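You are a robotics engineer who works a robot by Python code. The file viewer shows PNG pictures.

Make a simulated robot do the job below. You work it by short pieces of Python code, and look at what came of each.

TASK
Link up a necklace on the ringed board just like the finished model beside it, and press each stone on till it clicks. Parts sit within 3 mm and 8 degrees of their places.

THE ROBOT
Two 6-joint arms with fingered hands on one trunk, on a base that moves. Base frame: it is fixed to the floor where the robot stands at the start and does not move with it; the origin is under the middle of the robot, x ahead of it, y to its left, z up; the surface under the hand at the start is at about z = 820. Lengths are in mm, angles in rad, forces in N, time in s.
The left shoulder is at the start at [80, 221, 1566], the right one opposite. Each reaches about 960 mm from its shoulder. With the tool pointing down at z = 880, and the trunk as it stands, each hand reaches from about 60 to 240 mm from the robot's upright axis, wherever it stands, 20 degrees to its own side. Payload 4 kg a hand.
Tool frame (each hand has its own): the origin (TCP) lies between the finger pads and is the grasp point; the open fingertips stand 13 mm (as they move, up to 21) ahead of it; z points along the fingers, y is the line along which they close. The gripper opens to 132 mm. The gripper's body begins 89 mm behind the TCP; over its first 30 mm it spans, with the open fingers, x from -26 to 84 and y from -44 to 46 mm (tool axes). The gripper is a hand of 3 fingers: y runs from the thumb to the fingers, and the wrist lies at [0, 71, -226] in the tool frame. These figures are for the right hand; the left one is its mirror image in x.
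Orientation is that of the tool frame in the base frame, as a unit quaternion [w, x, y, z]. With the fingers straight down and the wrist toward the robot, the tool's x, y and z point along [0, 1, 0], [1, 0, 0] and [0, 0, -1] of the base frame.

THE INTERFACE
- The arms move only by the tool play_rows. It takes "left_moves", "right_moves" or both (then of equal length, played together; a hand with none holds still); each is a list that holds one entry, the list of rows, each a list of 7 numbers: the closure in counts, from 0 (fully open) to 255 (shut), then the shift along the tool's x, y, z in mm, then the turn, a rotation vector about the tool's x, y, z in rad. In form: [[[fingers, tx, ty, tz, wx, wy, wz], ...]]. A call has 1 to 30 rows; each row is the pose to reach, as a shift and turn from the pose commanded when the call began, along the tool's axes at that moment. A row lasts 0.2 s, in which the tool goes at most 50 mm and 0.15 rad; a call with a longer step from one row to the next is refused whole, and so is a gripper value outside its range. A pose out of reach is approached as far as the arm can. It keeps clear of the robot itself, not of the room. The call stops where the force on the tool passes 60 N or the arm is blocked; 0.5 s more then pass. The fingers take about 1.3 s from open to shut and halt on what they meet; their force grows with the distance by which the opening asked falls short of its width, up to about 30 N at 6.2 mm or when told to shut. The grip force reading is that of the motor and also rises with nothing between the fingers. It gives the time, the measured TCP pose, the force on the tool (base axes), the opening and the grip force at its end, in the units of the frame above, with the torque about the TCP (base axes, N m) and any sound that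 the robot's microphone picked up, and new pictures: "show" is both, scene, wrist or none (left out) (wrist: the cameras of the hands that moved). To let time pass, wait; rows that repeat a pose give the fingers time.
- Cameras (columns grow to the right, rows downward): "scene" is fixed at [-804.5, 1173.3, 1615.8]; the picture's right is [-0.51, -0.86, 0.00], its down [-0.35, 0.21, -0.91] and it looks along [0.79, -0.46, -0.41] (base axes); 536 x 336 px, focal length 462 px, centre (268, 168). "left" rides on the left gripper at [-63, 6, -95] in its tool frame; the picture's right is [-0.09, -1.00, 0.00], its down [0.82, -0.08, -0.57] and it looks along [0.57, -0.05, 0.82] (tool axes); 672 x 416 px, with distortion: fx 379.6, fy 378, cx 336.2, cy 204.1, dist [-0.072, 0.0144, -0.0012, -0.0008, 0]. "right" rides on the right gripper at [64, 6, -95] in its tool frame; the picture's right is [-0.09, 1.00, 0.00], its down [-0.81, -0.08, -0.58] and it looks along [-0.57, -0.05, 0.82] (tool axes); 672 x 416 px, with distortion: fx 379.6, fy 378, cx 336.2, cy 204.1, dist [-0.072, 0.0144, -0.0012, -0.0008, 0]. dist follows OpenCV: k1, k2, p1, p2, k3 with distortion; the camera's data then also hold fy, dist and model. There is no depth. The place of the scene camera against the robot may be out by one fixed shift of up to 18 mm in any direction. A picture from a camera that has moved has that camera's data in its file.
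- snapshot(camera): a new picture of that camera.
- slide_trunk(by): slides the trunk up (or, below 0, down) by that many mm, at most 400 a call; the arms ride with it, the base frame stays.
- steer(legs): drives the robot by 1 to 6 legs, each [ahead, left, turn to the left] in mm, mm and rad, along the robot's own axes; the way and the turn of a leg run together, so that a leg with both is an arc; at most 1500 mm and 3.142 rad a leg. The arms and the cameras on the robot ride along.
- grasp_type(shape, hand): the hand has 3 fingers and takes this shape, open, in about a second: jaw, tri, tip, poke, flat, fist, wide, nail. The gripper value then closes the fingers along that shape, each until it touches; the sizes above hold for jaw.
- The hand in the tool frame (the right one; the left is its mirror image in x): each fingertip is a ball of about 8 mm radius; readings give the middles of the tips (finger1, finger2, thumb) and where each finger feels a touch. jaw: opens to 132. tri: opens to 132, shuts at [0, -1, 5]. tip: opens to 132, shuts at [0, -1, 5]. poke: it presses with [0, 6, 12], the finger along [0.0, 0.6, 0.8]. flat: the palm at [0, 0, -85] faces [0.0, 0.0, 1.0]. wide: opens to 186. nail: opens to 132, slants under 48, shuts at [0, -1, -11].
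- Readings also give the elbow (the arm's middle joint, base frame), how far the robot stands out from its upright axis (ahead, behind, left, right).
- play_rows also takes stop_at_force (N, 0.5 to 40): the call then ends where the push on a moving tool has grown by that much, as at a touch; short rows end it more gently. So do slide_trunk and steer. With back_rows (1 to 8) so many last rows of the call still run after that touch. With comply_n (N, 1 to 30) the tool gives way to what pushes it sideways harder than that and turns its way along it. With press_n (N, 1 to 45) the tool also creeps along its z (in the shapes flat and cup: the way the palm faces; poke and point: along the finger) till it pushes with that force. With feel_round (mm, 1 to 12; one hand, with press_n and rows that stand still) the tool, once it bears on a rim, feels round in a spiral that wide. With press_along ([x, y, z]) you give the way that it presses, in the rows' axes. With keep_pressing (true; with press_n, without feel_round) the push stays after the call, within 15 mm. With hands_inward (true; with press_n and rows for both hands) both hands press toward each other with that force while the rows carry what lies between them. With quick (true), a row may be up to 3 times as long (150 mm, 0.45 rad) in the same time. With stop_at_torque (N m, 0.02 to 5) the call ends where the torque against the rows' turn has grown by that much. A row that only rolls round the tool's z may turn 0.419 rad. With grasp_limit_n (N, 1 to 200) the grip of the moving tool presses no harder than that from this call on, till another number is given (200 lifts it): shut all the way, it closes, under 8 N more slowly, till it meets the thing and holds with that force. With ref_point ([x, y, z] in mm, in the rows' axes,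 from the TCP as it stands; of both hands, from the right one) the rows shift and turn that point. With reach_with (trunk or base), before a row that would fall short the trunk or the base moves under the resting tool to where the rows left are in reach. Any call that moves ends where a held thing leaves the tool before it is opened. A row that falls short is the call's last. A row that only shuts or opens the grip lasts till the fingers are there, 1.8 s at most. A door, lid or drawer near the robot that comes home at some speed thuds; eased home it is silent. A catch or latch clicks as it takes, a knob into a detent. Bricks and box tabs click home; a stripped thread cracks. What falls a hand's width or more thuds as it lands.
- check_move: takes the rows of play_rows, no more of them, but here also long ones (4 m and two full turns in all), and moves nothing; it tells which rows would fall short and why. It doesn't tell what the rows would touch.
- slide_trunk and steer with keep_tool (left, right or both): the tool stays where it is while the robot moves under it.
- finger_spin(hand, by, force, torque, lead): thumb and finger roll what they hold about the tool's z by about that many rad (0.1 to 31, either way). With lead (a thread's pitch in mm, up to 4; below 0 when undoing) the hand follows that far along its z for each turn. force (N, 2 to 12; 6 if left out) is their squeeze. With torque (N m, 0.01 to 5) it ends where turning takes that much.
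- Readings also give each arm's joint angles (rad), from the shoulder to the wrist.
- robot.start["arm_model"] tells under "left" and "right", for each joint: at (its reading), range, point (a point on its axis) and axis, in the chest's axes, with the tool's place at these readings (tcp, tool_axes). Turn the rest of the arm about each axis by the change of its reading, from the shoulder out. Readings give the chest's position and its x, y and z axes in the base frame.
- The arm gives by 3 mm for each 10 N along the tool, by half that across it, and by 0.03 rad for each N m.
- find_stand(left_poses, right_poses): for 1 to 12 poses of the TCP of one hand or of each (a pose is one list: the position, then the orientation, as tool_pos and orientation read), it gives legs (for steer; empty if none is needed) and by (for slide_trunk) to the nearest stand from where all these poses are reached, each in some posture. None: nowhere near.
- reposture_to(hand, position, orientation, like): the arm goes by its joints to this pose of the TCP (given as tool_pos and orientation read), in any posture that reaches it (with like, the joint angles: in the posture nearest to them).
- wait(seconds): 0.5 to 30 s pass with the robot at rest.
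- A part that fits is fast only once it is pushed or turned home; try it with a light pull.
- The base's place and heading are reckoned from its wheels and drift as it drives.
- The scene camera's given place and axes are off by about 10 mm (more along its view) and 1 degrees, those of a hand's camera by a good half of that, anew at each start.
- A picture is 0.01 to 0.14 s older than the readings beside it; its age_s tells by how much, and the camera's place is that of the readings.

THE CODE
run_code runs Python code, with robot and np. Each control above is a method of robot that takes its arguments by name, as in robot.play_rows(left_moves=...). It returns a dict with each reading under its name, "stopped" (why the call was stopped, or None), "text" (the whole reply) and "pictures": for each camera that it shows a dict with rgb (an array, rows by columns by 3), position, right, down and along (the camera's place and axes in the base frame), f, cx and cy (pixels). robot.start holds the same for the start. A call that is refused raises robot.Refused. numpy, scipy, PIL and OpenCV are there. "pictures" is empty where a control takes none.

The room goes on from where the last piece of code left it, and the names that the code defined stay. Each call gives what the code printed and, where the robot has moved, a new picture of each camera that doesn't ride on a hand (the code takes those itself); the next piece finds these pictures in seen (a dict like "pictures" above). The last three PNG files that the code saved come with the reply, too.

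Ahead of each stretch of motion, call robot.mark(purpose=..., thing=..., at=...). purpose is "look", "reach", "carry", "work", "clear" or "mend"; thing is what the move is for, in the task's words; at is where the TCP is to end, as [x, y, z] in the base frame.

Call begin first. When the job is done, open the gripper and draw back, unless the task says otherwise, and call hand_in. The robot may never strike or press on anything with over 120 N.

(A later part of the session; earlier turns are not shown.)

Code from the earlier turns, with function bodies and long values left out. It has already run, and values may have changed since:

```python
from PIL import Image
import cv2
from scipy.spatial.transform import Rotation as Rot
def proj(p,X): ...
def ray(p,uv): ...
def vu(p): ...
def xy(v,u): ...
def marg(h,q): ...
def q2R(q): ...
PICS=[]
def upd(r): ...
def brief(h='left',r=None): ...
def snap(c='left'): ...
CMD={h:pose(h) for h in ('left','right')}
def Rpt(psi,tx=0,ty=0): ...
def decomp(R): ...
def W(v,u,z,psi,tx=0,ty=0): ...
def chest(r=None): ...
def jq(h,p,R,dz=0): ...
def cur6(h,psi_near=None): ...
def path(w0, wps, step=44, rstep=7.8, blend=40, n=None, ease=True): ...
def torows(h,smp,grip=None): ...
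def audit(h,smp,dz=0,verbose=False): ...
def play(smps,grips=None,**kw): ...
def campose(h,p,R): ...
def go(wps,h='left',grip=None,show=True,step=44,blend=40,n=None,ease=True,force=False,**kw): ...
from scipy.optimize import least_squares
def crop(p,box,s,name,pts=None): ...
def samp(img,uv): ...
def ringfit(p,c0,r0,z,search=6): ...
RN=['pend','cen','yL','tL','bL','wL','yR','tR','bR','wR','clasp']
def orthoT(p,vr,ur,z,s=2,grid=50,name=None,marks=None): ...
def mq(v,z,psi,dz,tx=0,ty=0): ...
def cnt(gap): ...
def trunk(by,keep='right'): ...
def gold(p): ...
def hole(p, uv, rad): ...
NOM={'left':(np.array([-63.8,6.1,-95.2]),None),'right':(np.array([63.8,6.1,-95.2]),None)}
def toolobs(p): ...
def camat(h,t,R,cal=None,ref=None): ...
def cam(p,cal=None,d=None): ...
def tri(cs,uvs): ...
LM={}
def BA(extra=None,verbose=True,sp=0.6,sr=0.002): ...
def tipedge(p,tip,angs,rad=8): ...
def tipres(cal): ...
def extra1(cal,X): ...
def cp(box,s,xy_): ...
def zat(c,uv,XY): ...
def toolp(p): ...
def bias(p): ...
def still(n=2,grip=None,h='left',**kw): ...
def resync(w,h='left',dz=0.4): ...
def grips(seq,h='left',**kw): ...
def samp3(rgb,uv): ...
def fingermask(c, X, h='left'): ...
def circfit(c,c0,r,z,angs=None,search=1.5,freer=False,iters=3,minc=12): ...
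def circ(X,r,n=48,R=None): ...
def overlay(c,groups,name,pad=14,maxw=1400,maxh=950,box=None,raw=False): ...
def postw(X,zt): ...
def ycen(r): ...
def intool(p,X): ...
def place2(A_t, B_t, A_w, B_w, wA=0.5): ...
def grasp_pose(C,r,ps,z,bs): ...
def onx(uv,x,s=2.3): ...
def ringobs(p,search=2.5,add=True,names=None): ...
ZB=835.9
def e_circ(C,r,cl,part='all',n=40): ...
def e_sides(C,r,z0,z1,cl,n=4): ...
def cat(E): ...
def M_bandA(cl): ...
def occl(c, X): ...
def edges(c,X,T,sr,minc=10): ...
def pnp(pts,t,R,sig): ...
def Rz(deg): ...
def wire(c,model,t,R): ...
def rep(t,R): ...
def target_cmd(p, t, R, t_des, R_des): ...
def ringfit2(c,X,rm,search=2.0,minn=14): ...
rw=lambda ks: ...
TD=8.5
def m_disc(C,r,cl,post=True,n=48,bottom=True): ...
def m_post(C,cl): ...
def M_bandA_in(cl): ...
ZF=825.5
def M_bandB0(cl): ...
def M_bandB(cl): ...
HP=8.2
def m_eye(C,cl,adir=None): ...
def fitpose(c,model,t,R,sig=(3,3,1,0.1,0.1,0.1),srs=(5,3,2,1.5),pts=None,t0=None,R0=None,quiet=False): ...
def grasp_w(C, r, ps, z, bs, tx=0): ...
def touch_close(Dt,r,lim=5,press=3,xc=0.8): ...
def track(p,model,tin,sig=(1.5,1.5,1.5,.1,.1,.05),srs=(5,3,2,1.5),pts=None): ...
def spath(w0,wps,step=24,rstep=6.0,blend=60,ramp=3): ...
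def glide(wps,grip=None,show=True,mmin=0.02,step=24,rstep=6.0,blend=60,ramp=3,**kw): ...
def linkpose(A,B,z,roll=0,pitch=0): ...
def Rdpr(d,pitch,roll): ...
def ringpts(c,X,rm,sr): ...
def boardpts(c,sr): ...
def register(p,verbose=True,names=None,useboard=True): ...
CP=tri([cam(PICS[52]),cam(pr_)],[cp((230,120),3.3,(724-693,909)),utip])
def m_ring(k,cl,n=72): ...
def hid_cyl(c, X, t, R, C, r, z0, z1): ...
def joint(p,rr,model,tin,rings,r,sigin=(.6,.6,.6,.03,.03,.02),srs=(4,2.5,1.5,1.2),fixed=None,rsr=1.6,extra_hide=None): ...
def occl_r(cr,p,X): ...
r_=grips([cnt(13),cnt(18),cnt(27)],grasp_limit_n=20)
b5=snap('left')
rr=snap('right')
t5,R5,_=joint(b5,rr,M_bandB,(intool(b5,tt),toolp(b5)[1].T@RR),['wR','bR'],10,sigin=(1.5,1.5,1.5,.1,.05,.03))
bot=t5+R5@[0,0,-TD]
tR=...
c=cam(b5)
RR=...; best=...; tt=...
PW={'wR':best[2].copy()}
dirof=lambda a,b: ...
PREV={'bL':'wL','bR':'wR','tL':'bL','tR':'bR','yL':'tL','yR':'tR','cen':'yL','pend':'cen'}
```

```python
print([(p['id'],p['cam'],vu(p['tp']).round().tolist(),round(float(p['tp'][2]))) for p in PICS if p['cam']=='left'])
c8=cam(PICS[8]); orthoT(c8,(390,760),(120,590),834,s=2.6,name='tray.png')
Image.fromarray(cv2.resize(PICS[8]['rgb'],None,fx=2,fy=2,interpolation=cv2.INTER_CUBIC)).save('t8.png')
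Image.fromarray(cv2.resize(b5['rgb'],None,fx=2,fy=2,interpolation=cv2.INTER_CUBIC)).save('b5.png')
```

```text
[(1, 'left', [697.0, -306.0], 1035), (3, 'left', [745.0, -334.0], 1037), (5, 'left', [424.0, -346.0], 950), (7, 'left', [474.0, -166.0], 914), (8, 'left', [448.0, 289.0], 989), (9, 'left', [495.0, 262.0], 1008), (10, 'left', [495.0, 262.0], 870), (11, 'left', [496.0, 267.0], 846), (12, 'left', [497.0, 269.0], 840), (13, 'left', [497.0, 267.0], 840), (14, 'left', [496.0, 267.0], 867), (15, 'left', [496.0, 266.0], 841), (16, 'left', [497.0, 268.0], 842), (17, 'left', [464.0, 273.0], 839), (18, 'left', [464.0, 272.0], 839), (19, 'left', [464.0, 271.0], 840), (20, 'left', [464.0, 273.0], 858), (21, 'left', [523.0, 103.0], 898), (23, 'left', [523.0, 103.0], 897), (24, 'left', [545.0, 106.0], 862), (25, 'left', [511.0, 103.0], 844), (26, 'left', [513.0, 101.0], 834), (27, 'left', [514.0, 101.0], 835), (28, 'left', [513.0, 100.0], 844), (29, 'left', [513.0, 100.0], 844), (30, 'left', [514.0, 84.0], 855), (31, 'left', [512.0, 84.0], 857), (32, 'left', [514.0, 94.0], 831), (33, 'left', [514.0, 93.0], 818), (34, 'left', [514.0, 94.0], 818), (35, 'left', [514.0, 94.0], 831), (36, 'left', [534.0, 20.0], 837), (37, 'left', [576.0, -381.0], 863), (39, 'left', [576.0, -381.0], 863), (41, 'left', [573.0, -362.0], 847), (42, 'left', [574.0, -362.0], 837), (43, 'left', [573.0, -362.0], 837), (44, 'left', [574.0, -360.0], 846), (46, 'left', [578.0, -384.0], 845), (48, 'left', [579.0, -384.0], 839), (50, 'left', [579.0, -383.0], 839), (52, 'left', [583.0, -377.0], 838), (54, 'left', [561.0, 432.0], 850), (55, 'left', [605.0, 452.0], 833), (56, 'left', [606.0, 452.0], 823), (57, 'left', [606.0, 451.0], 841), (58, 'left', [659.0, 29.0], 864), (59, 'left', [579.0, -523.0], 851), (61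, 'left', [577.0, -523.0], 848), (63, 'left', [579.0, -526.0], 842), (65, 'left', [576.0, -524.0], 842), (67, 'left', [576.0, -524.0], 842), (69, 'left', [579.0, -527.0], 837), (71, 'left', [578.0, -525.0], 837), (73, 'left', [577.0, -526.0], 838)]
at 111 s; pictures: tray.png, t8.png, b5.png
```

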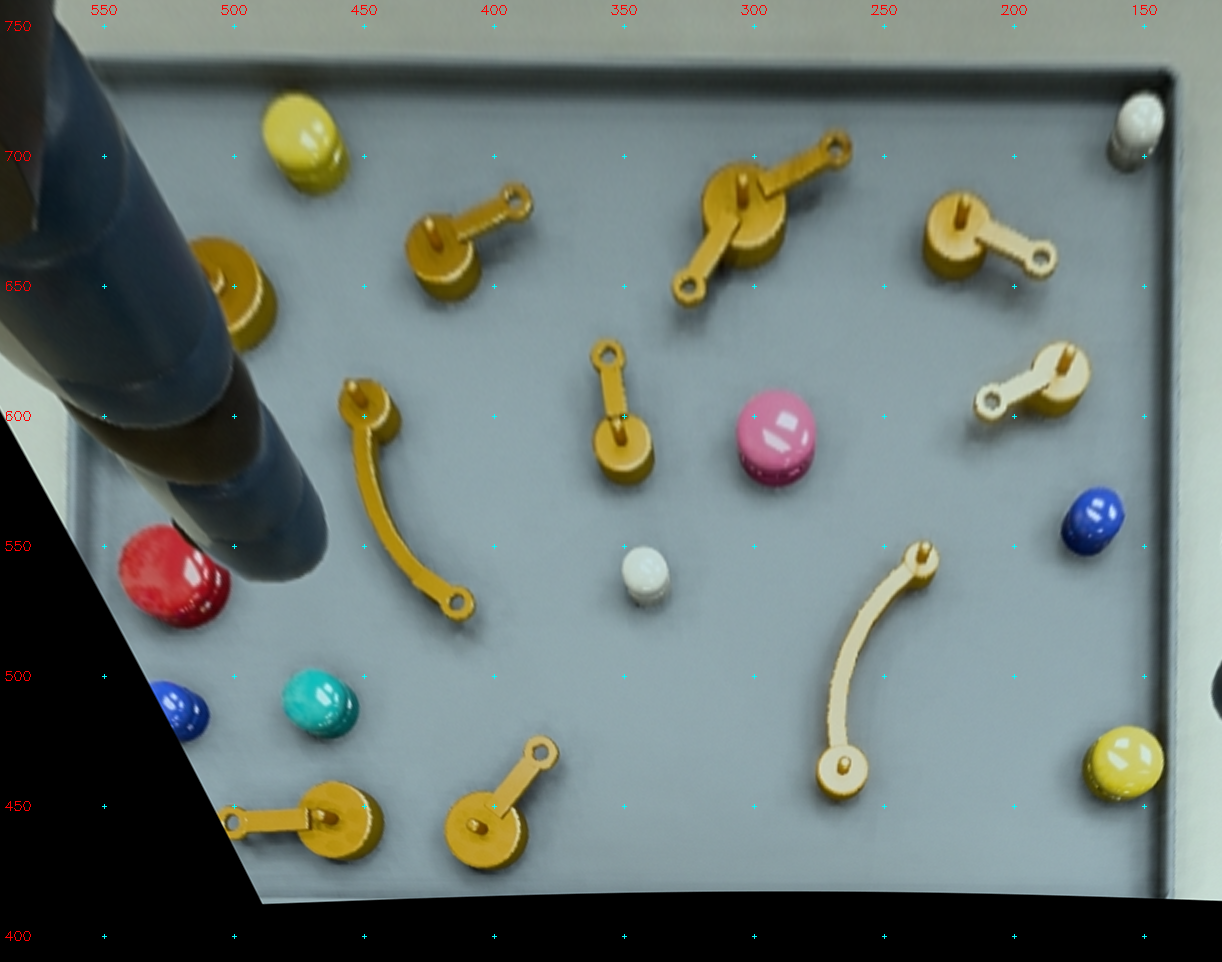

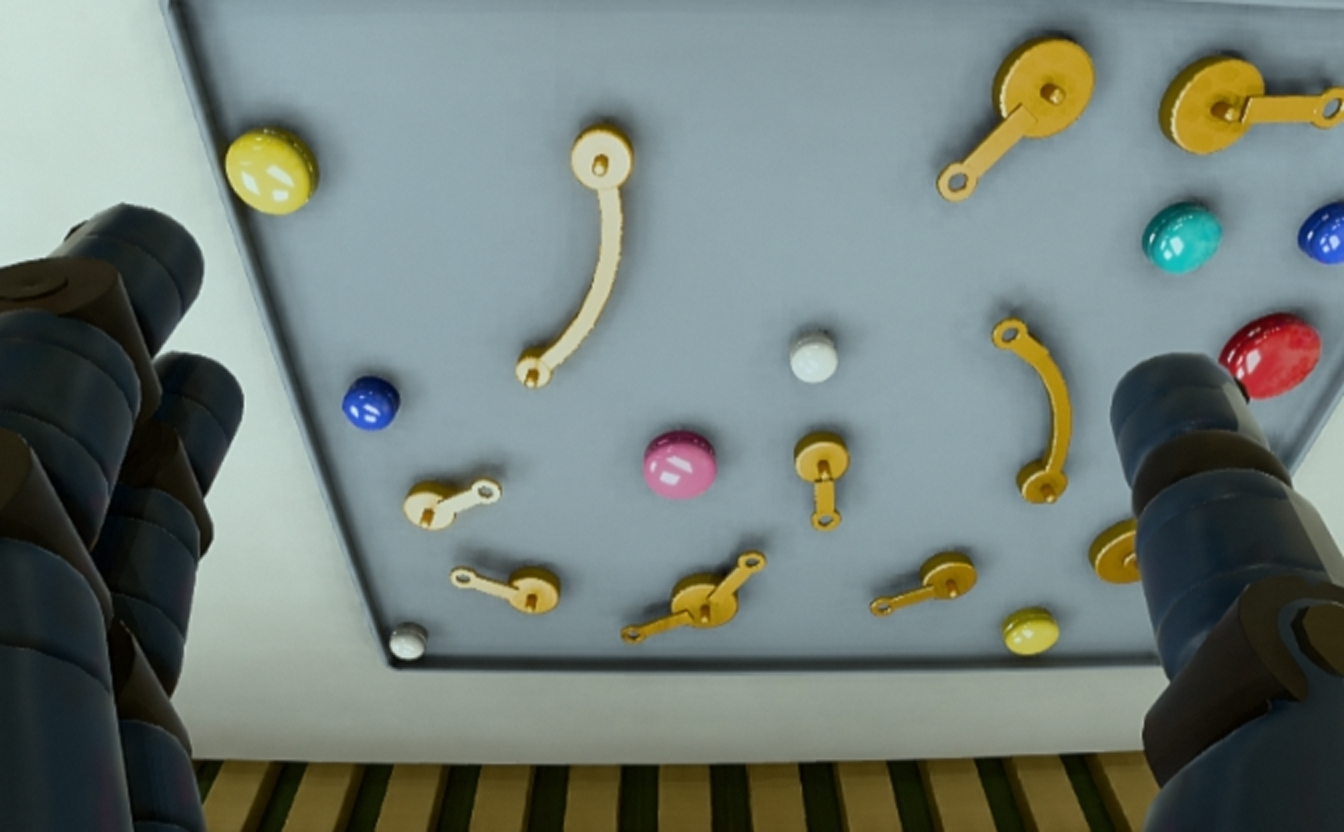

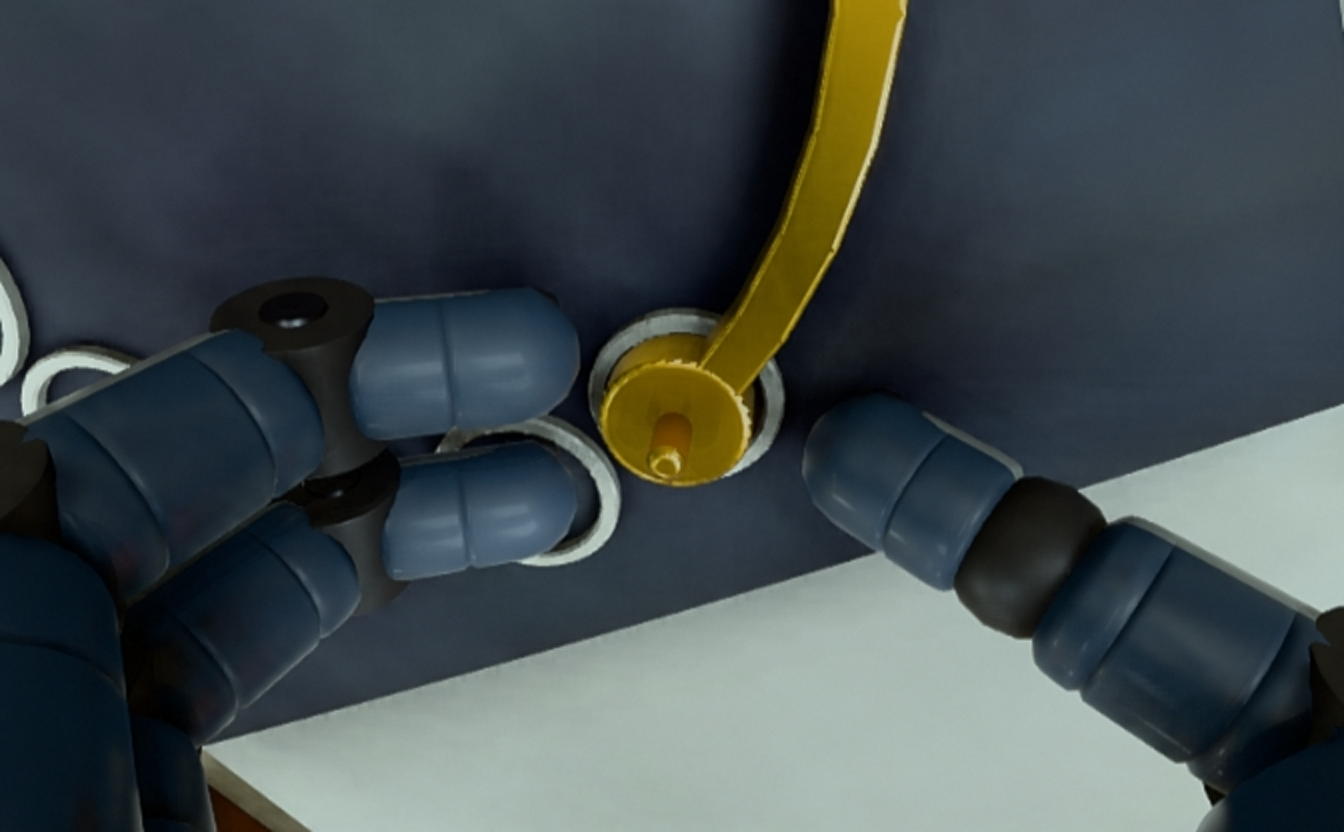

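```python
c=cam(b5); tp,tR=toolp(b5)
def intool_plane(c,p,uv,x):
    tp,tR=toolp(p); o=tR.T@(c['position']-tp); d=tR.T@ray(c,uv)[0]; return o+d*(x-o[0])/d[0]
print(b5['tips'])
for nm,uv,x in [('f1 cap',(147,152.5),-22),('f2 cap',(164,244),2),('f1 joint mid',(165,193),-12),('thumb',(515,278),0),('f1 j2',(-5,245),-12),('thumb j2',(665,350),0)]: print(nm,intool_plane(c,b5,uv,x).round(1))
Image.fromarray(np.vstack([np.hstack([PICS[54]['rgb'],PICS[55]['rgb']]),np.hstack([PICS[9]['rgb'],PICS[21]['rgb']]),np.hstack([PICS[10]['rgb'],PICS[24]['rgb']])])).save('m.png')
```

```text
[[-11.9  20.5 -10.9]
 [ 12.1  21.  -11.7]
 [ -0.4 -25.1 -13.5]]
f1 cap [-22.   39.2 -21.4]
f2 cap [  2.   40.1 -21.4]
f1 joint mid [-12.   37.7 -20.6]
thumb [  0.  -40.4 -27.7]
f1 j2 [-12.   60.9 -39.7]
thumb j2 [  0.  -65.3 -45.8]
at 111 s; pictures: m.png
```

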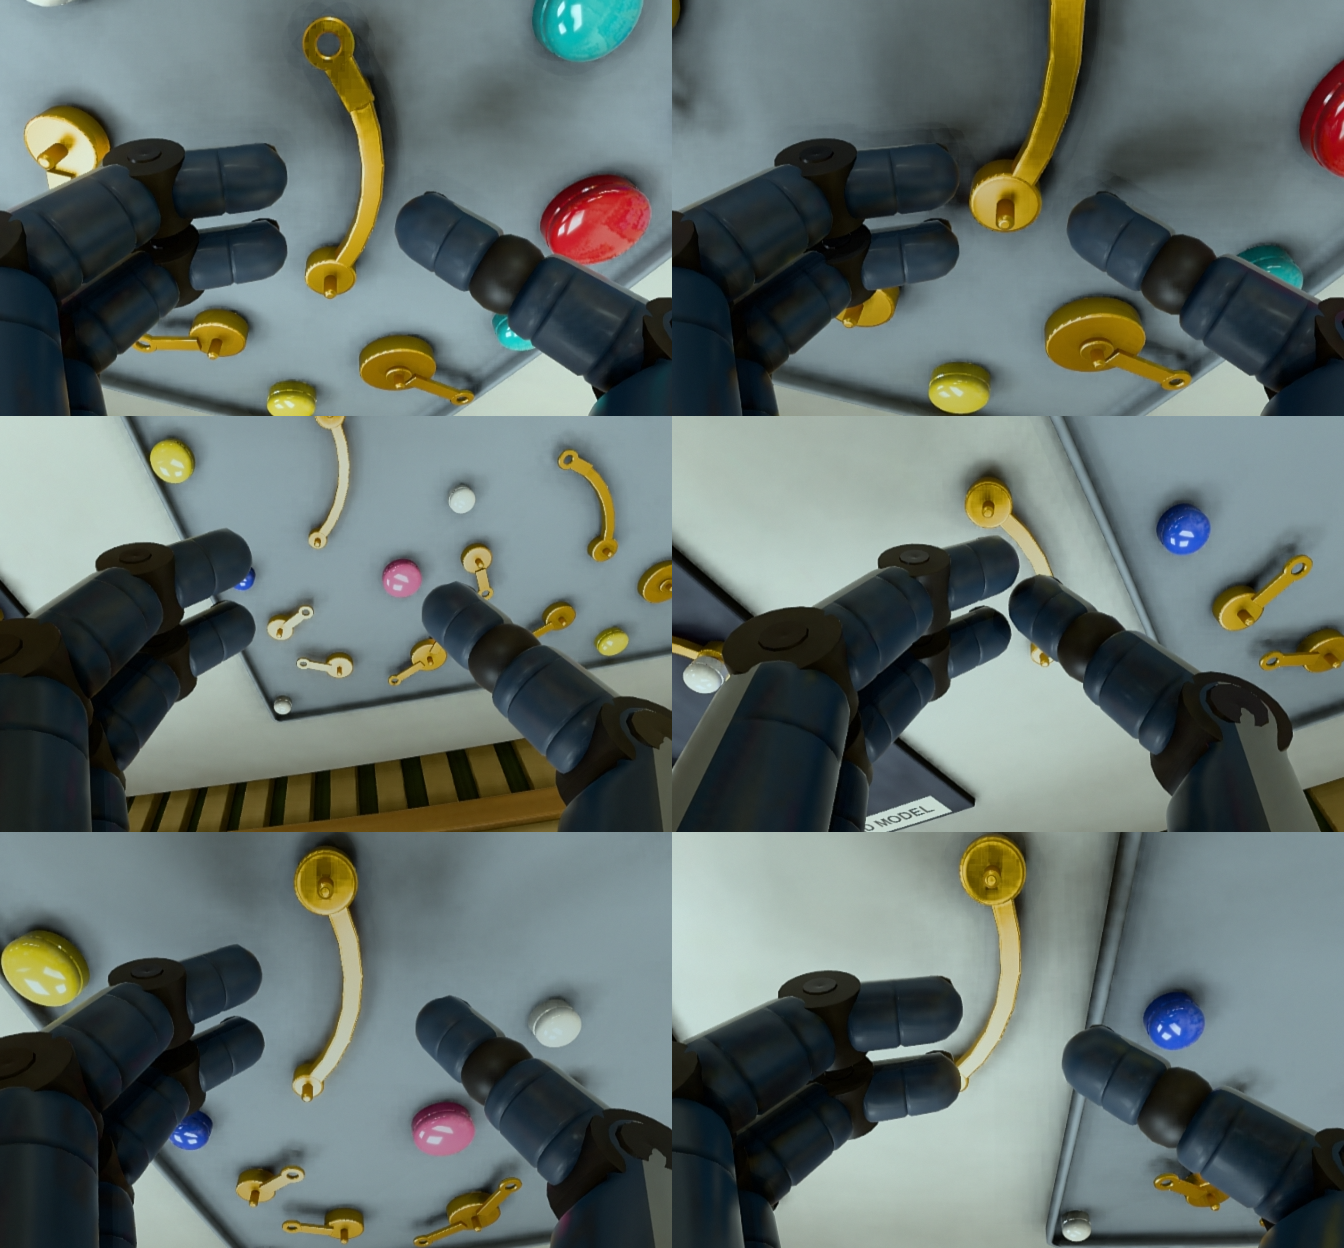

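```python
ims=[crop(PICS[24],(462,150,542,230),6,None),crop(PICS[10],(515,150,595,230),6,None),crop(PICS[10],(403,257,483,337),6,None),crop(PICS[54],(535,160,655,280),4,None),crop(PICS[55],(248,336,328,416),6,None),crop(PICS[24],(365,356,425,416),8,None)]
Image.fromarray(np.vstack([np.hstack(ims[:3]),np.hstack(ims[3:])])).save('m.png')
Image.fromarray(cv2.resize(PICS[7]['rgb'],None,fx=2,fy=2,interpolation=cv2.INTER_CUBIC)).save('m7.png')
```

```text
at 111 s; pictures: m.png, m7.png
```

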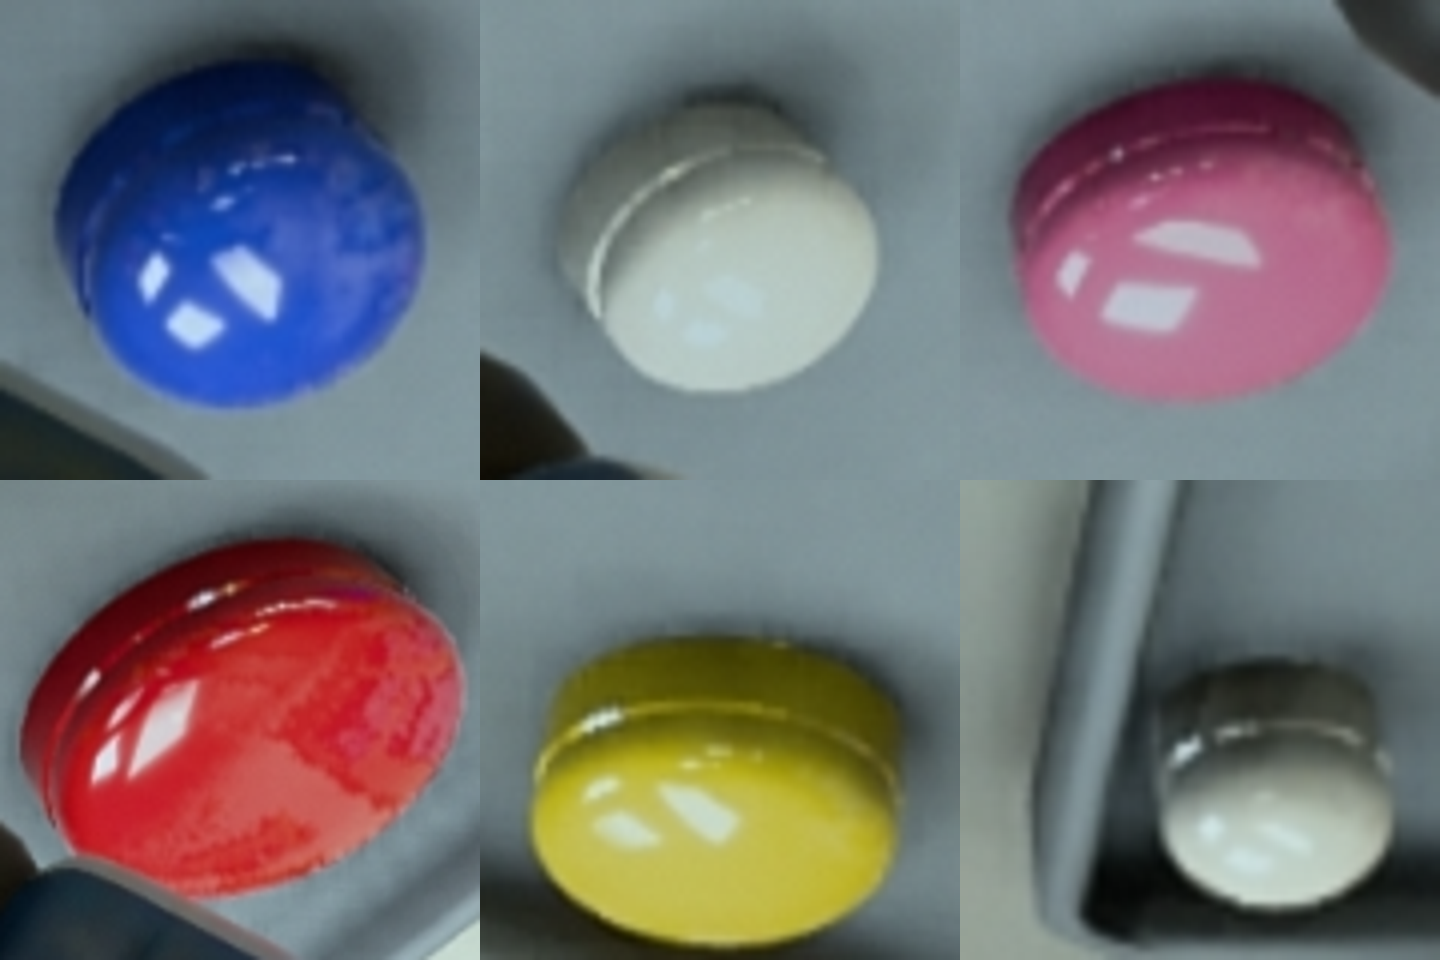

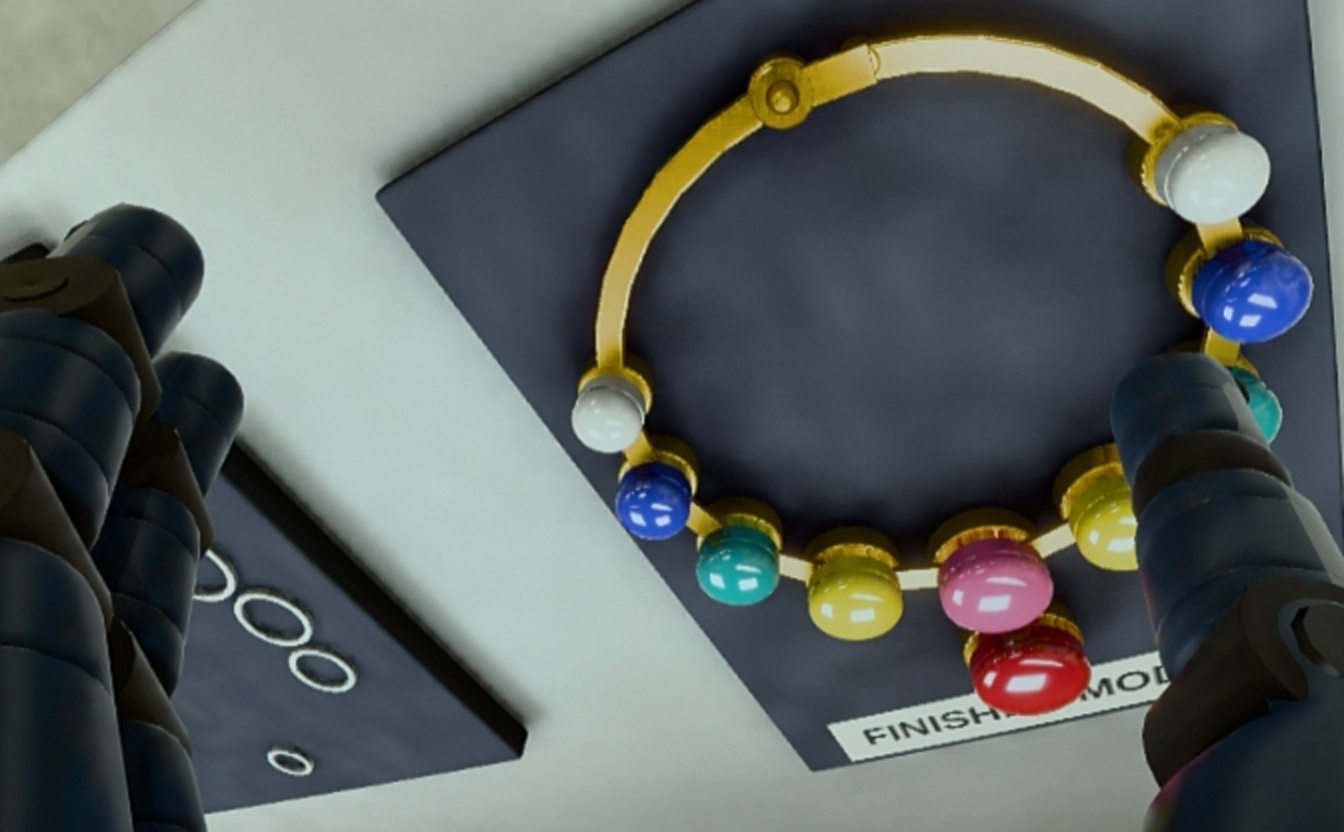

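```python
def m_stone(cl,rs,hs,re,hz,cz,n=48,bottom=True):
    # origin: middle of the bottom
    E=[e_sides([0,0],rs,1.0,hs-1.0,cl,4)]
    if bottom: E.append(e_circ([0,0,0.3],rs-0.05,cl,'near',n))
    k=re/cz; o=(cl-[0,0,hz])*[1,1,k]; d=np.linalg.norm(o); e=o/d; a=np.cross(e,[0,0,1.]); a/=np.linalg.norm(a); b_=np.cross(a,e)
    an=np.linspace(0,2*np.pi,n,endpoint=False); rr_=re*np.sqrt(1-(re/d)**2)
    X=e*re*re/d+rr_*(np.cos(an)[:,None]*a+np.sin(an)[:,None]*b_); T=-np.sin(an)[:,None]*a+np.cos(an)[:,None]*b_
    m=np.sin(an)>-0.05; E.append((X[m]/[1,1,k]+[0,0,hz],T[m]/[1,1,k]))
    return cat(E)
def fitstone(pics,P0,rs,free=True,shape=None,srs=(7,5,3,2,1.5),zf=ZF,show=None):
    x0=np.r_[xy(*P0),rs,0,*(shape if shape is not None else (11.5,0.6*rs))]; x=x0.copy(); cs=[cam(p) for p in pics]; x0=np.r_[x0,np.zeros(2*len(cs))]; x=x0.copy()
    sig=np.r_[5,5,1 if free else .01,0.3 if free else .01,3 if free else .01,3 if free else .01,[0.8]*(2*len(cs))]
    def mod(x,j):
        C=np.r_[x[:2]+x[6+2*j:8+2*j],zf]; X,T=m_stone(cs[j]['position']-C,x[2],8.0,x[2]+x[3],x[4],x[5]); return X+C,T
    for sr in srs:
        obs=[edges(c,*mod(x,j),sr,14) for j,c in enumerate(cs)]; ns=[len(o[2]) for o in obs]; x1=x.copy()
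        def f(x):
            e=[]
            for j,c in enumerate(cs):
                X,_=mod(x,j); q,nv,g=obs[j]
                if len(X)!=len(g):
                    X0,_=mod(x1,j); X=X[np.linalg.norm(X0[:,None]-X[None],axis=2).argmin(1)]
                e.append(((proj(c,X)-q)*nv).sum(1)[g])
            e=np.concatenate(e); fs=max(.7,sr/3); return np.r_[(x-x0)/sig,np.sign(e)*fs*np.sqrt(np.log1p((e/fs)**2))/1.0]
        s=least_squares(f,x,x_scale=sig); x=s.x
    print('stone vu',vu(x).round(1),'rs %.2f re-rs %.2f hz %.2f cz %.2f top %.1f'%(*x[2:6],x[4]+x[5]),'med %.2f n %d'%(np.median(np.abs(s.fun[len(x):])),len(s.fun)-len(x)),'offs',x[6:].round(1))
    if show is not None:
        for j,c in enumerate(cs):
            uv=proj(c,np.r_[x[:2],zf+8]); b0=np.clip(uv-45,0,[672-90,416-90]).astype(int); show.append(overlay(c,[mod(x,j)[0]],None,box=(*b0,*(b0+90)),maxw=270))
    return x
sh=[]; STN={}
for nm,ids,P0,rs in [('b1',[8,21,24],(557,169),9.8),('w2',[8,9,10],(538,343),8.5),('pink',[8,9,10],(589,292),14.8),('y1',[8,9,10],(465,158),13),('y2',[8,54,55],(700,470),13),('red',[8,54],(537,520),17),('t1',[8,54],(489,466),11.4),('w1',[8,9,24],(704,157),8.5)]:
    print(nm,end=' '); STN[nm]=fitstone([PICS[i] for i in ids],P0,rs,show=sh)
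while len(sh)%5: sh.append(sh[0]*0)
Image.fromarray(np.vstack([np.hstack(sh[i:i+5]) for i in range(0,len(sh),5)])).save('m.png')
```

```text
b1 stone vu [561.3 168. ] rs 10.20 re-rs -0.12 hz 7.74 cz 7.31 top 15.1 med 0.17 n 142 offs [ 0.1  0.5  0.3  0.2 -0.3 -0.6]
w2 stone vu [539.4 341.3] rs 8.43 re-rs 0.09 hz 10.67 cz 4.85 top 15.5 med 0.16 n 127 offs [-0.2  0.1  0.2  0.6  0.  -0.7]
pink stone vu [593.1 291.5] rs 14.97 re-rs 0.00 hz 9.22 cz 7.00 top 16.2 med 0.20 n 161 offs [ 0.2  0.4  0.6  0.6 -0.7 -1. ]
y1 stone vu [466.7 157.2] rs 13.44 re-rs 0.02 hz 8.88 cz 7.38 top 16.3 med 0.14 n 128 offs [ 0.3 -0.   1.   0.3 -1.3 -0.2]
y2 stone vu [708.9 475. ] rs 13.29 re-rs 0.00 hz 8.76 cz 5.54 top 14.3 med 0.12 n 142 offs [-0.4 -0.7  0.3 -0.1  0.1  1. ]
red stone vu [540.9 526.3] rs 17.80 re-rs -0.15 hz 6.93 cz 8.05 top 15.0 med 0.12 n 77 offs [-0.2 -0.1  0.2  0.3]
t1 stone vu [490.6 468.8] rs 11.55 re-rs -0.14 hz 8.84 cz 6.19 top 15.0 med 0.26 n 73 offs [-0.2 -0.   0.2  0.1]
w1 stone vu [712.1 152.8] rs 8.59 re-rs -0.06 hz 9.74 cz 4.06 top 13.8 med 0.12 n 132 offs [ 0.4 -0.5  0.1 -0.1 -0.3  0.7]
at 111 s; pictures: m.png
```

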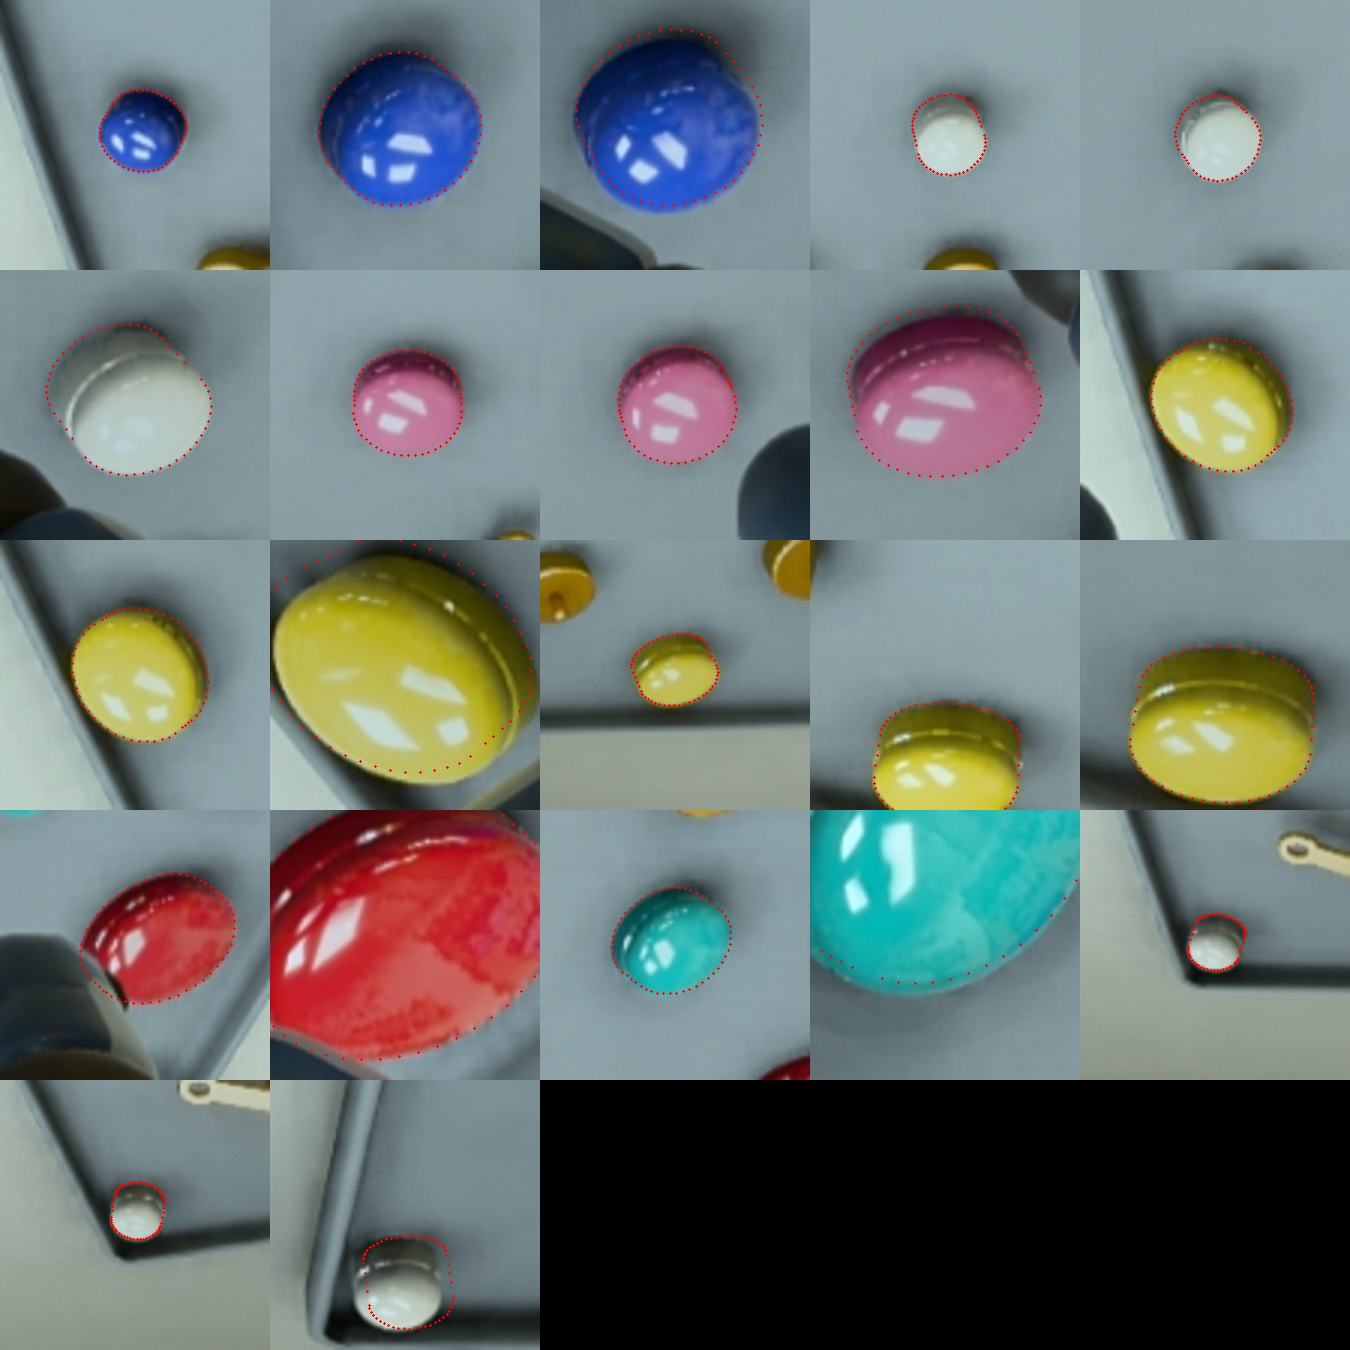

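```python
RD={'w':10.0,'b':11.4,'t':13.0,'y':14.7,'c':16.4,'p':18.9}; LL={'b':30.95,'t':33.8,'y':36.8,'c':39.9,'p':43.8}
def e_line(A,B,n): A,B=np.array(A,float),np.array(B,float); return A+np.linspace(0,1,n)[:,None]*(B-A),np.tile((B-A)/np.linalg.norm(B-A),(n,1))
def m_arm(r,L,cl,ang=0):
    Rr=Rot.from_euler('z',ang,degrees=True).as_matrix(); c=Rr.T@cl; E=[]
    for s in (-1,1):
        near=s*c[1]>3.5
        E.append(e_line([r+2,s*3.45,0.2 if near else 1.8],[L-7,s*3.45,0.2 if near else 1.8],7))
    E+=m_eye(np.array([L,0.]),c,np.array([-1.,0]))
    return [(X@Rr.T,T@Rr.T) for X,T in E]
def Mlink(k,bottom=True):
    r,L=RD[k],LL[k]
    def M(cl):
        E=m_disc([0,0],r,cl,bottom=bottom)
        angs=(74.5,-74.5) if k=='c' else (0,)
        E2=[]
        for X,T in E:
            keep=np.ones(len(X),bool)
            for a in angs:
                d=np.array([np.cos(np.radians(a)),np.sin(np.radians(a)),0]); n=np.array([-d[1],d[0],0])
                s=(1-X[:,2])/(cl[2]-X[:,2]); Q=X+(cl-X)*np.clip(s,0,1)[:,None]
                keep&=~((Q@d>6)&(np.abs(Q@n)<4.6)&(X[:,2]<1))
            E2.append((X[keep],T[keep]))
        for a in angs: E2+=m_arm(r,L,cl,a)
        return cat(E2)
    return M
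LK={'l2':['b',(615,184),114],'l3':['b',(589,352),9],'l1':['t',(671,222),-113],'l4':['t',(665,421),-58],'l5':['y',(444,463),92],'l6':['y',(440,404),-39],'c':['c',(680,305),-136],'p':['p',(650,508),79]}
LP={}; sh=[]
for nm,(k,P,d) in LK.items():
    p=PICS[55] if nm=='p' else PICS[8]; c=cam(p); print(nm,end='')
    t_,R_=fitpose(c,Mlink(k),np.r_[xy(*P),ZF+TD],Rz(d),sig=(4,4,.3,.003,.003,.1),srs=(6,4,2,1.5)); rep(t_,R_); LP[nm]=(t_,R_)
    uv=proj(c,t_+R_@[8,0,0]); b0=np.clip(uv-55,0,[672-110,416-110]).astype(int); sh.append(overlay(c,[wire(c,Mlink(k),t_,R_)],None,box=(*b0,*(b0+110)),maxw=330))
Image.fromarray(np.vstack([np.hstack(sh[i:i+4]) for i in (0,4)])).save('m.png')
```

```text
l2   fit: n 115/146 med 0.39 px sd [0.368 0.208 0.297 0.003 0.003 0.012]
   pose vu [617.75 181.89] z 833.96 dir 115.06 pitch(up+) 0.0 roll(left up+) 0.0
l3   fit: n 142/146 med 0.22 px sd [0.221 0.301 0.296 0.003 0.003 0.009]
   pose vu [590.55 351.19] z 834.00 dir 8.45 pitch(up+) 0.0 roll(left up+) 0.0
l1   fit: n 127/148 med 0.29 px sd [0.423 0.256 0.296 0.003 0.003 0.015]
   pose vu [673.48 221.06] z 833.99 dir -112.62 pitch(up+) 0.0 roll(left up+) -0.0
l4   fit: n 126/145 med 0.25 px sd [0.26  0.44  0.296 0.003 0.003 0.015]
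   pose vu [665.41 421.73] z 833.98 dir -61.07 pitch(up+) -0.0 roll(left up+) -0.0
l5   fit: n 102/146 med 0.29 px sd [0.151 0.263 0.293 0.003 0.003 0.006]
   pose vu [445.08 462.32] z 834.05 dir 92.63 pitch(up+) 0.0 roll(left up+) 0.0
l6   fit: n 128/146 med 0.31 px sd [0.109 0.204 0.289 0.003 0.003 0.007]
   pose vu [441.36 404.71] z 834.06 dir -38.33 pitch(up+) -0.0 roll(left up+) 0.0
c   fit: n 188/208 med 0.29 px sd [0.319 0.286 0.292 0.003 0.003 0.006]
   pose vu [682.27 304.45] z 834.00 dir -136.99 pitch(up+) 0.0 roll(left up+) -0.0
p   fit: n 72/149 med 0.58 px sd [0.123 0.375 0.231 0.003 0.003 0.006]
   pose vu [651.93 509.42] z 833.83 dir 79.73 pitch(up+) -0.1 roll(left up+) -0.0
at 111 s; pictures: m.png
```

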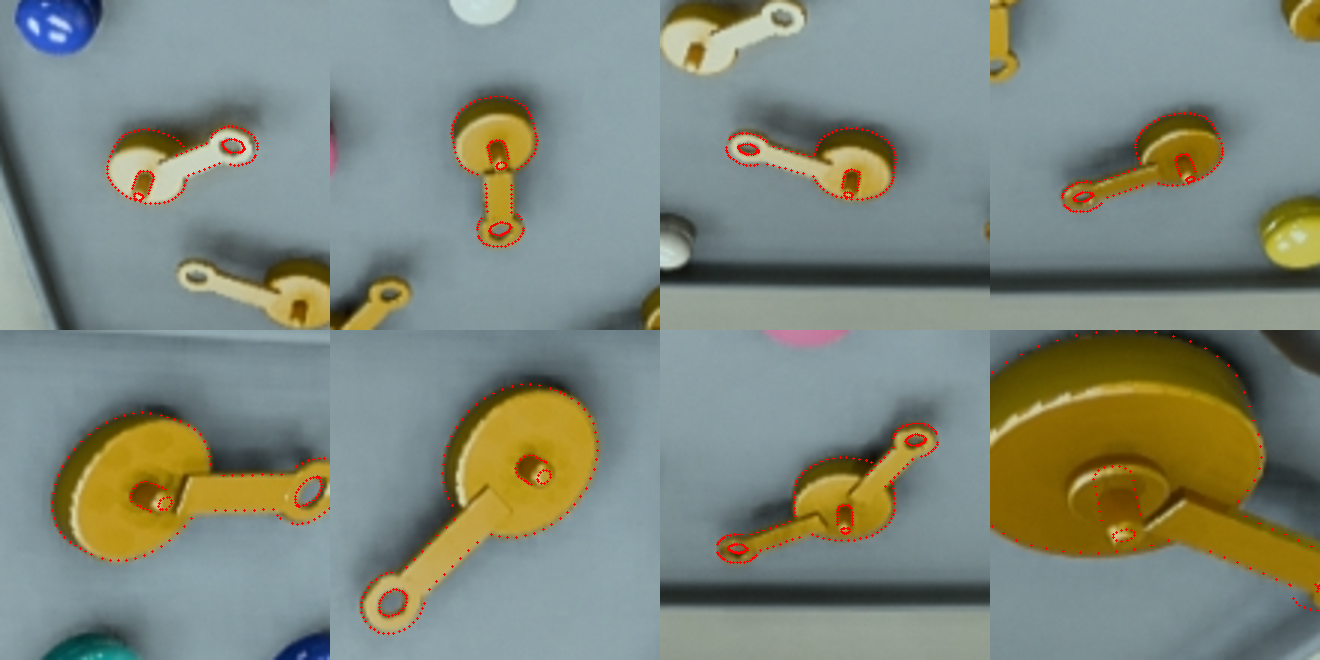

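```python
def handsph(gap):
    yf=gap/2+5.7; yt=gap/2+10; S=[]
    def cap(A,B,r0,r1,n):
        for s in np.linspace(0,1,n): S.append([*(np.array(A)*(1-s)+np.array(B)*s),r0*(1-s)+r1*s])
    for x in (-12,12):
        cap((x,yf,-11.3),(x,yf+18.8,-21.4),8.2,9.3,6); cap((x,yf+18.8,-21.4),(x,yf+40,-39.7),10.5,12.5,7); cap((x,yf+40,-39.7),(x,48,-85),13,13,4)
    cap((0,-yt,-13.3),(0,-yt-15.3,-27.7),8.4,9.5,6); cap((0,-yt-15.3,-27.7),(0,-yt-40,-45.8),10.5,13.5,7); cap((0,-yt-40,-45.8),(0,-45,-90),14,14,4)
    return np.array(S)
def sd_cyl(P,C,r,z0,z1,rnd=0):
    a=np.linalg.norm(P[:,:2]-C[:2],axis=1)-(r-rnd); b=np.maximum(z0-P[:,2],P[:,2]-(z1-rnd))
    return np.hypot(np.maximum(a,0),np.maximum(b,0))+np.minimum(np.maximum(a,b),0)-rnd
def sd_box(P,t,R,lo,hi):
    Q=(P-t)@R; d=np.maximum(np.array(lo)-Q,Q-np.array(hi)); return np.linalg.norm(np.maximum(d,0),axis=1)+np.minimum(d.max(1),0)
def sd_link(P,k,t,R,disc=True):
    D=[sd_cyl(P,t,2.4,t[2],t[2]+HP)]
    if disc: D.append(sd_cyl(P,t,RD[k],t[2]-TD,t[2]))
    if k!='w':
      for a in ((74.5,-74.5) if k=='c' else (0,)):
        Ra=R@Rot.from_euler('z',a,degrees=True).as_matrix(); D+=[sd_box(P,t,Ra,[7,-3.5,0],[LL[k],3.5,2]),sd_cyl(P,t+Ra@[LL[k],0,0],6.7,t[2],t[2]+2)]
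    return np.min(D,0)
RS={'w':8.5,'b':9.9,'t':11.5,'y':13.2,'p':14.9,'r':17.4}
SP={'w1':xy(712,153),'w2':xy(539.4,341.3),'b1':xy(560,168),'b2':xy(486,522),'t1':xy(490.6,468.8),'t2':xy(603,530),'y1':xy(466.7,157.2),'y2':xy(708.9,475),'p':xy(593.1,291.5),'r':xy(540.9,526.3)}
ONB={'wL':('w',np.r_[LM['wL'][:2],ZB+TD],np.eye(3)),'wR':('w',np.r_[PW['wR'][:2],ZB+TD],np.eye(3))}; SONB={}
RIM=dict(u0=141.0,u1=566.0,v0=414.0,v1=731.0,z=833.5)
def clear(w,gap,own=None,skip=(),extra={}):
    S=handsph(gap); P=w[:3]+S[:,:3]@Rpt(*w[3:]).T; D={}
    for nm,(t,R) in LP.items():
        if nm not in skip: D[nm]=sd_link(P,LK[nm][0],t,R,disc=nm!=own)
    for nm,C in SP.items():
        if nm not in skip and nm!=own: D[nm]=sd_cyl(P,C,RS[nm[0]],ZF,ZF+16.3,5)
    for nm,(k,t,R) in {**ONB,**extra}.items():
        if nm not in skip: D['B'+nm]=sd_link(P,k,t,R,disc=nm!=own)
    for nm,(k,C) in SONB.items():
        if nm not in skip: D['S'+nm]=sd_cyl(P,C,RS[k],ZB+TD+2,ZB+TD+2+16.3,5)
    V=np.array([vu(p) for p in P]); a=np.min([np.abs(V[:,1]-RIM['u0']+1.5),np.abs(V[:,1]-RIM['u1']-1.5),np.abs(V[:,0]-RIM['v0']+1.5),np.abs(V[:,0]-RIM['v1']-1.5)],0)-1.5
    if V[0,1]>50: D['rim']=np.hypot(np.maximum(a,0),np.maximum(P[:,2]-RIM['z'],0))
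    D={k:float((d-S[:,3]).min()) for k,d in D.items()}; o=sorted(D,key=D.get)[:3]
    return [(k,round(D[k],1)) for k in o]
def ldir(R): return float(np.degrees(np.arctan2(*vu(R[:,0])[::-1])))
def tdir(k): return 0.5 if k=='cen' else dirof(k,PREV[k])
def seat(k): return (np.r_[LM[k][:2],ZB+TD],Rz(tdir(k)))
def evalg(nm,ring,rel,dz=0,dz2=None):
    k=LK[nm][0]; r=RD[k]; t,R=LP[nm]; ps=ldir(R)+rel; w=grasp_w(t,r,ps,ZF-1.2,np.zeros(3)); q=jq('left',w[:3],Rpt(ps),dz)
    t2,R2=seat(ring); ps2=tdir(ring)+rel; w2=grasp_w(t2,r,ps2,ZB+2.5,np.zeros(3)); q2=jq('left',w2[:3],Rpt(ps2),dz if dz2 is None else dz2)
    ex={kk:(kk[0],*seat(kk)) for kk in RN if kk in PREV and list(PREV).index(kk)//2<list(PREV).index(ring)//2 or kk=='cen' and ring=='pend'}
    f=lambda q:'--' if q is None else 'J7 %.2f m %.2f'%(q[6],marg('left',q))
    print(nm,ring,'rel',rel,'| pick psi %.0f'%ps,f(q),clear(w,2*r+7,own=nm)[:2],'closed',clear(w,2*r-3,own=nm)[:1],'| place psi %.0f'%ps2,f(q2),clear(w2,2*r+2,extra=ex)[:1])
for rel in (70,75,80,85,110,120,130): evalg('l2','bR',rel)
for rel in (90,100,110,120): evalg('l3','bL',rel)
```

```text
l2 bR rel 70 | pick psi 185 J7 2.73 m 0.27 [('l1', 0.0), ('b1', 1.3)] closed [('l2', -2.5)] | place psi 78 J7 2.04 m 0.19 [('BwR', 0.5)]
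l2 bR rel 75 | pick psi 190 J7 2.85 m 0.15 [('l1', -0.2), ('b1', 2.5)] closed [('l2', -1.1)] | place psi 83 J7 2.15 m 0.21 [('BwR', 2.0)]
l2 bR rel 80 | pick psi 195 J7 2.97 m 0.03 [('l1', 0.1), ('b1', 3.7)] closed [('l2', 0.3)] | place psi 88 J7 2.25 m 0.23 [('BwR', 3.6)]
l2 bR rel 85 | pick psi 200 J7 3.09 m -0.09 [('l1', 1.0), ('b1', 1.9)] closed [('l2', 1.5)] | place psi 93 J7 2.37 m 0.24 [('BwR', 5.3)]
l2 bR rel 110 | pick psi 225 J7 -2.60 m 0.41 [('rim', 3.0), ('b1', 3.8)] closed [('rim', 4.9)] | place psi 118 J7 3.00 m -0.00 [('BwR', 13.3)]
l2 bR rel 120 | pick psi 235 J7 -2.39 m 0.61 [('rim', 2.1), ('b1', 8.8)] closed [('rim', 3.6)] | place psi 128 J7 -3.00 m -0.00 [('BwR', 9.7)]
l2 bR rel 130 | pick psi 245 J7 -2.20 m 0.63 [('rim', 1.8), ('l2', 7.8)] closed [('rim', 3.1)] | place psi 138 J7 -2.74 m 0.27 [('BwR', 6.2)]
l3 bL rel 90 | pick psi 98 J7 0.97 m 0.11 [('p', 2.3), ('l3', 7.7)] closed [('l3', 2.7)] | place psi 83 J7 2.10 m 0.51 [('BwL', 7.7)]
l3 bL rel 100 | pick psi 108 J7 1.12 m 0.18 [('p', 4.8), ('l3', 9.6)] closed [('l3', 4.6)] | place psi 93 J7 2.28 m 0.53 [('BwL', 11.1)]
l3 bL rel 110 | pick psi 118 J7 1.27 m 0.26 [('p', 9.3), ('l3', 10.9)] closed [('l3', 6.1)] | place psi 103 J7 2.48 m 0.53 [('BwL', 14.2)]
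l3 bL rel 120 | pick psi 128 J7 1.42 m 0.35 [('l3', 10.5), ('p', 15.0)] closed [('l3', 6.2)] | place psi 113 J7 2.69 m 0.31 [('BwL', 10.5)]
at 111 s; pictures: none, as the robot has not moved
```

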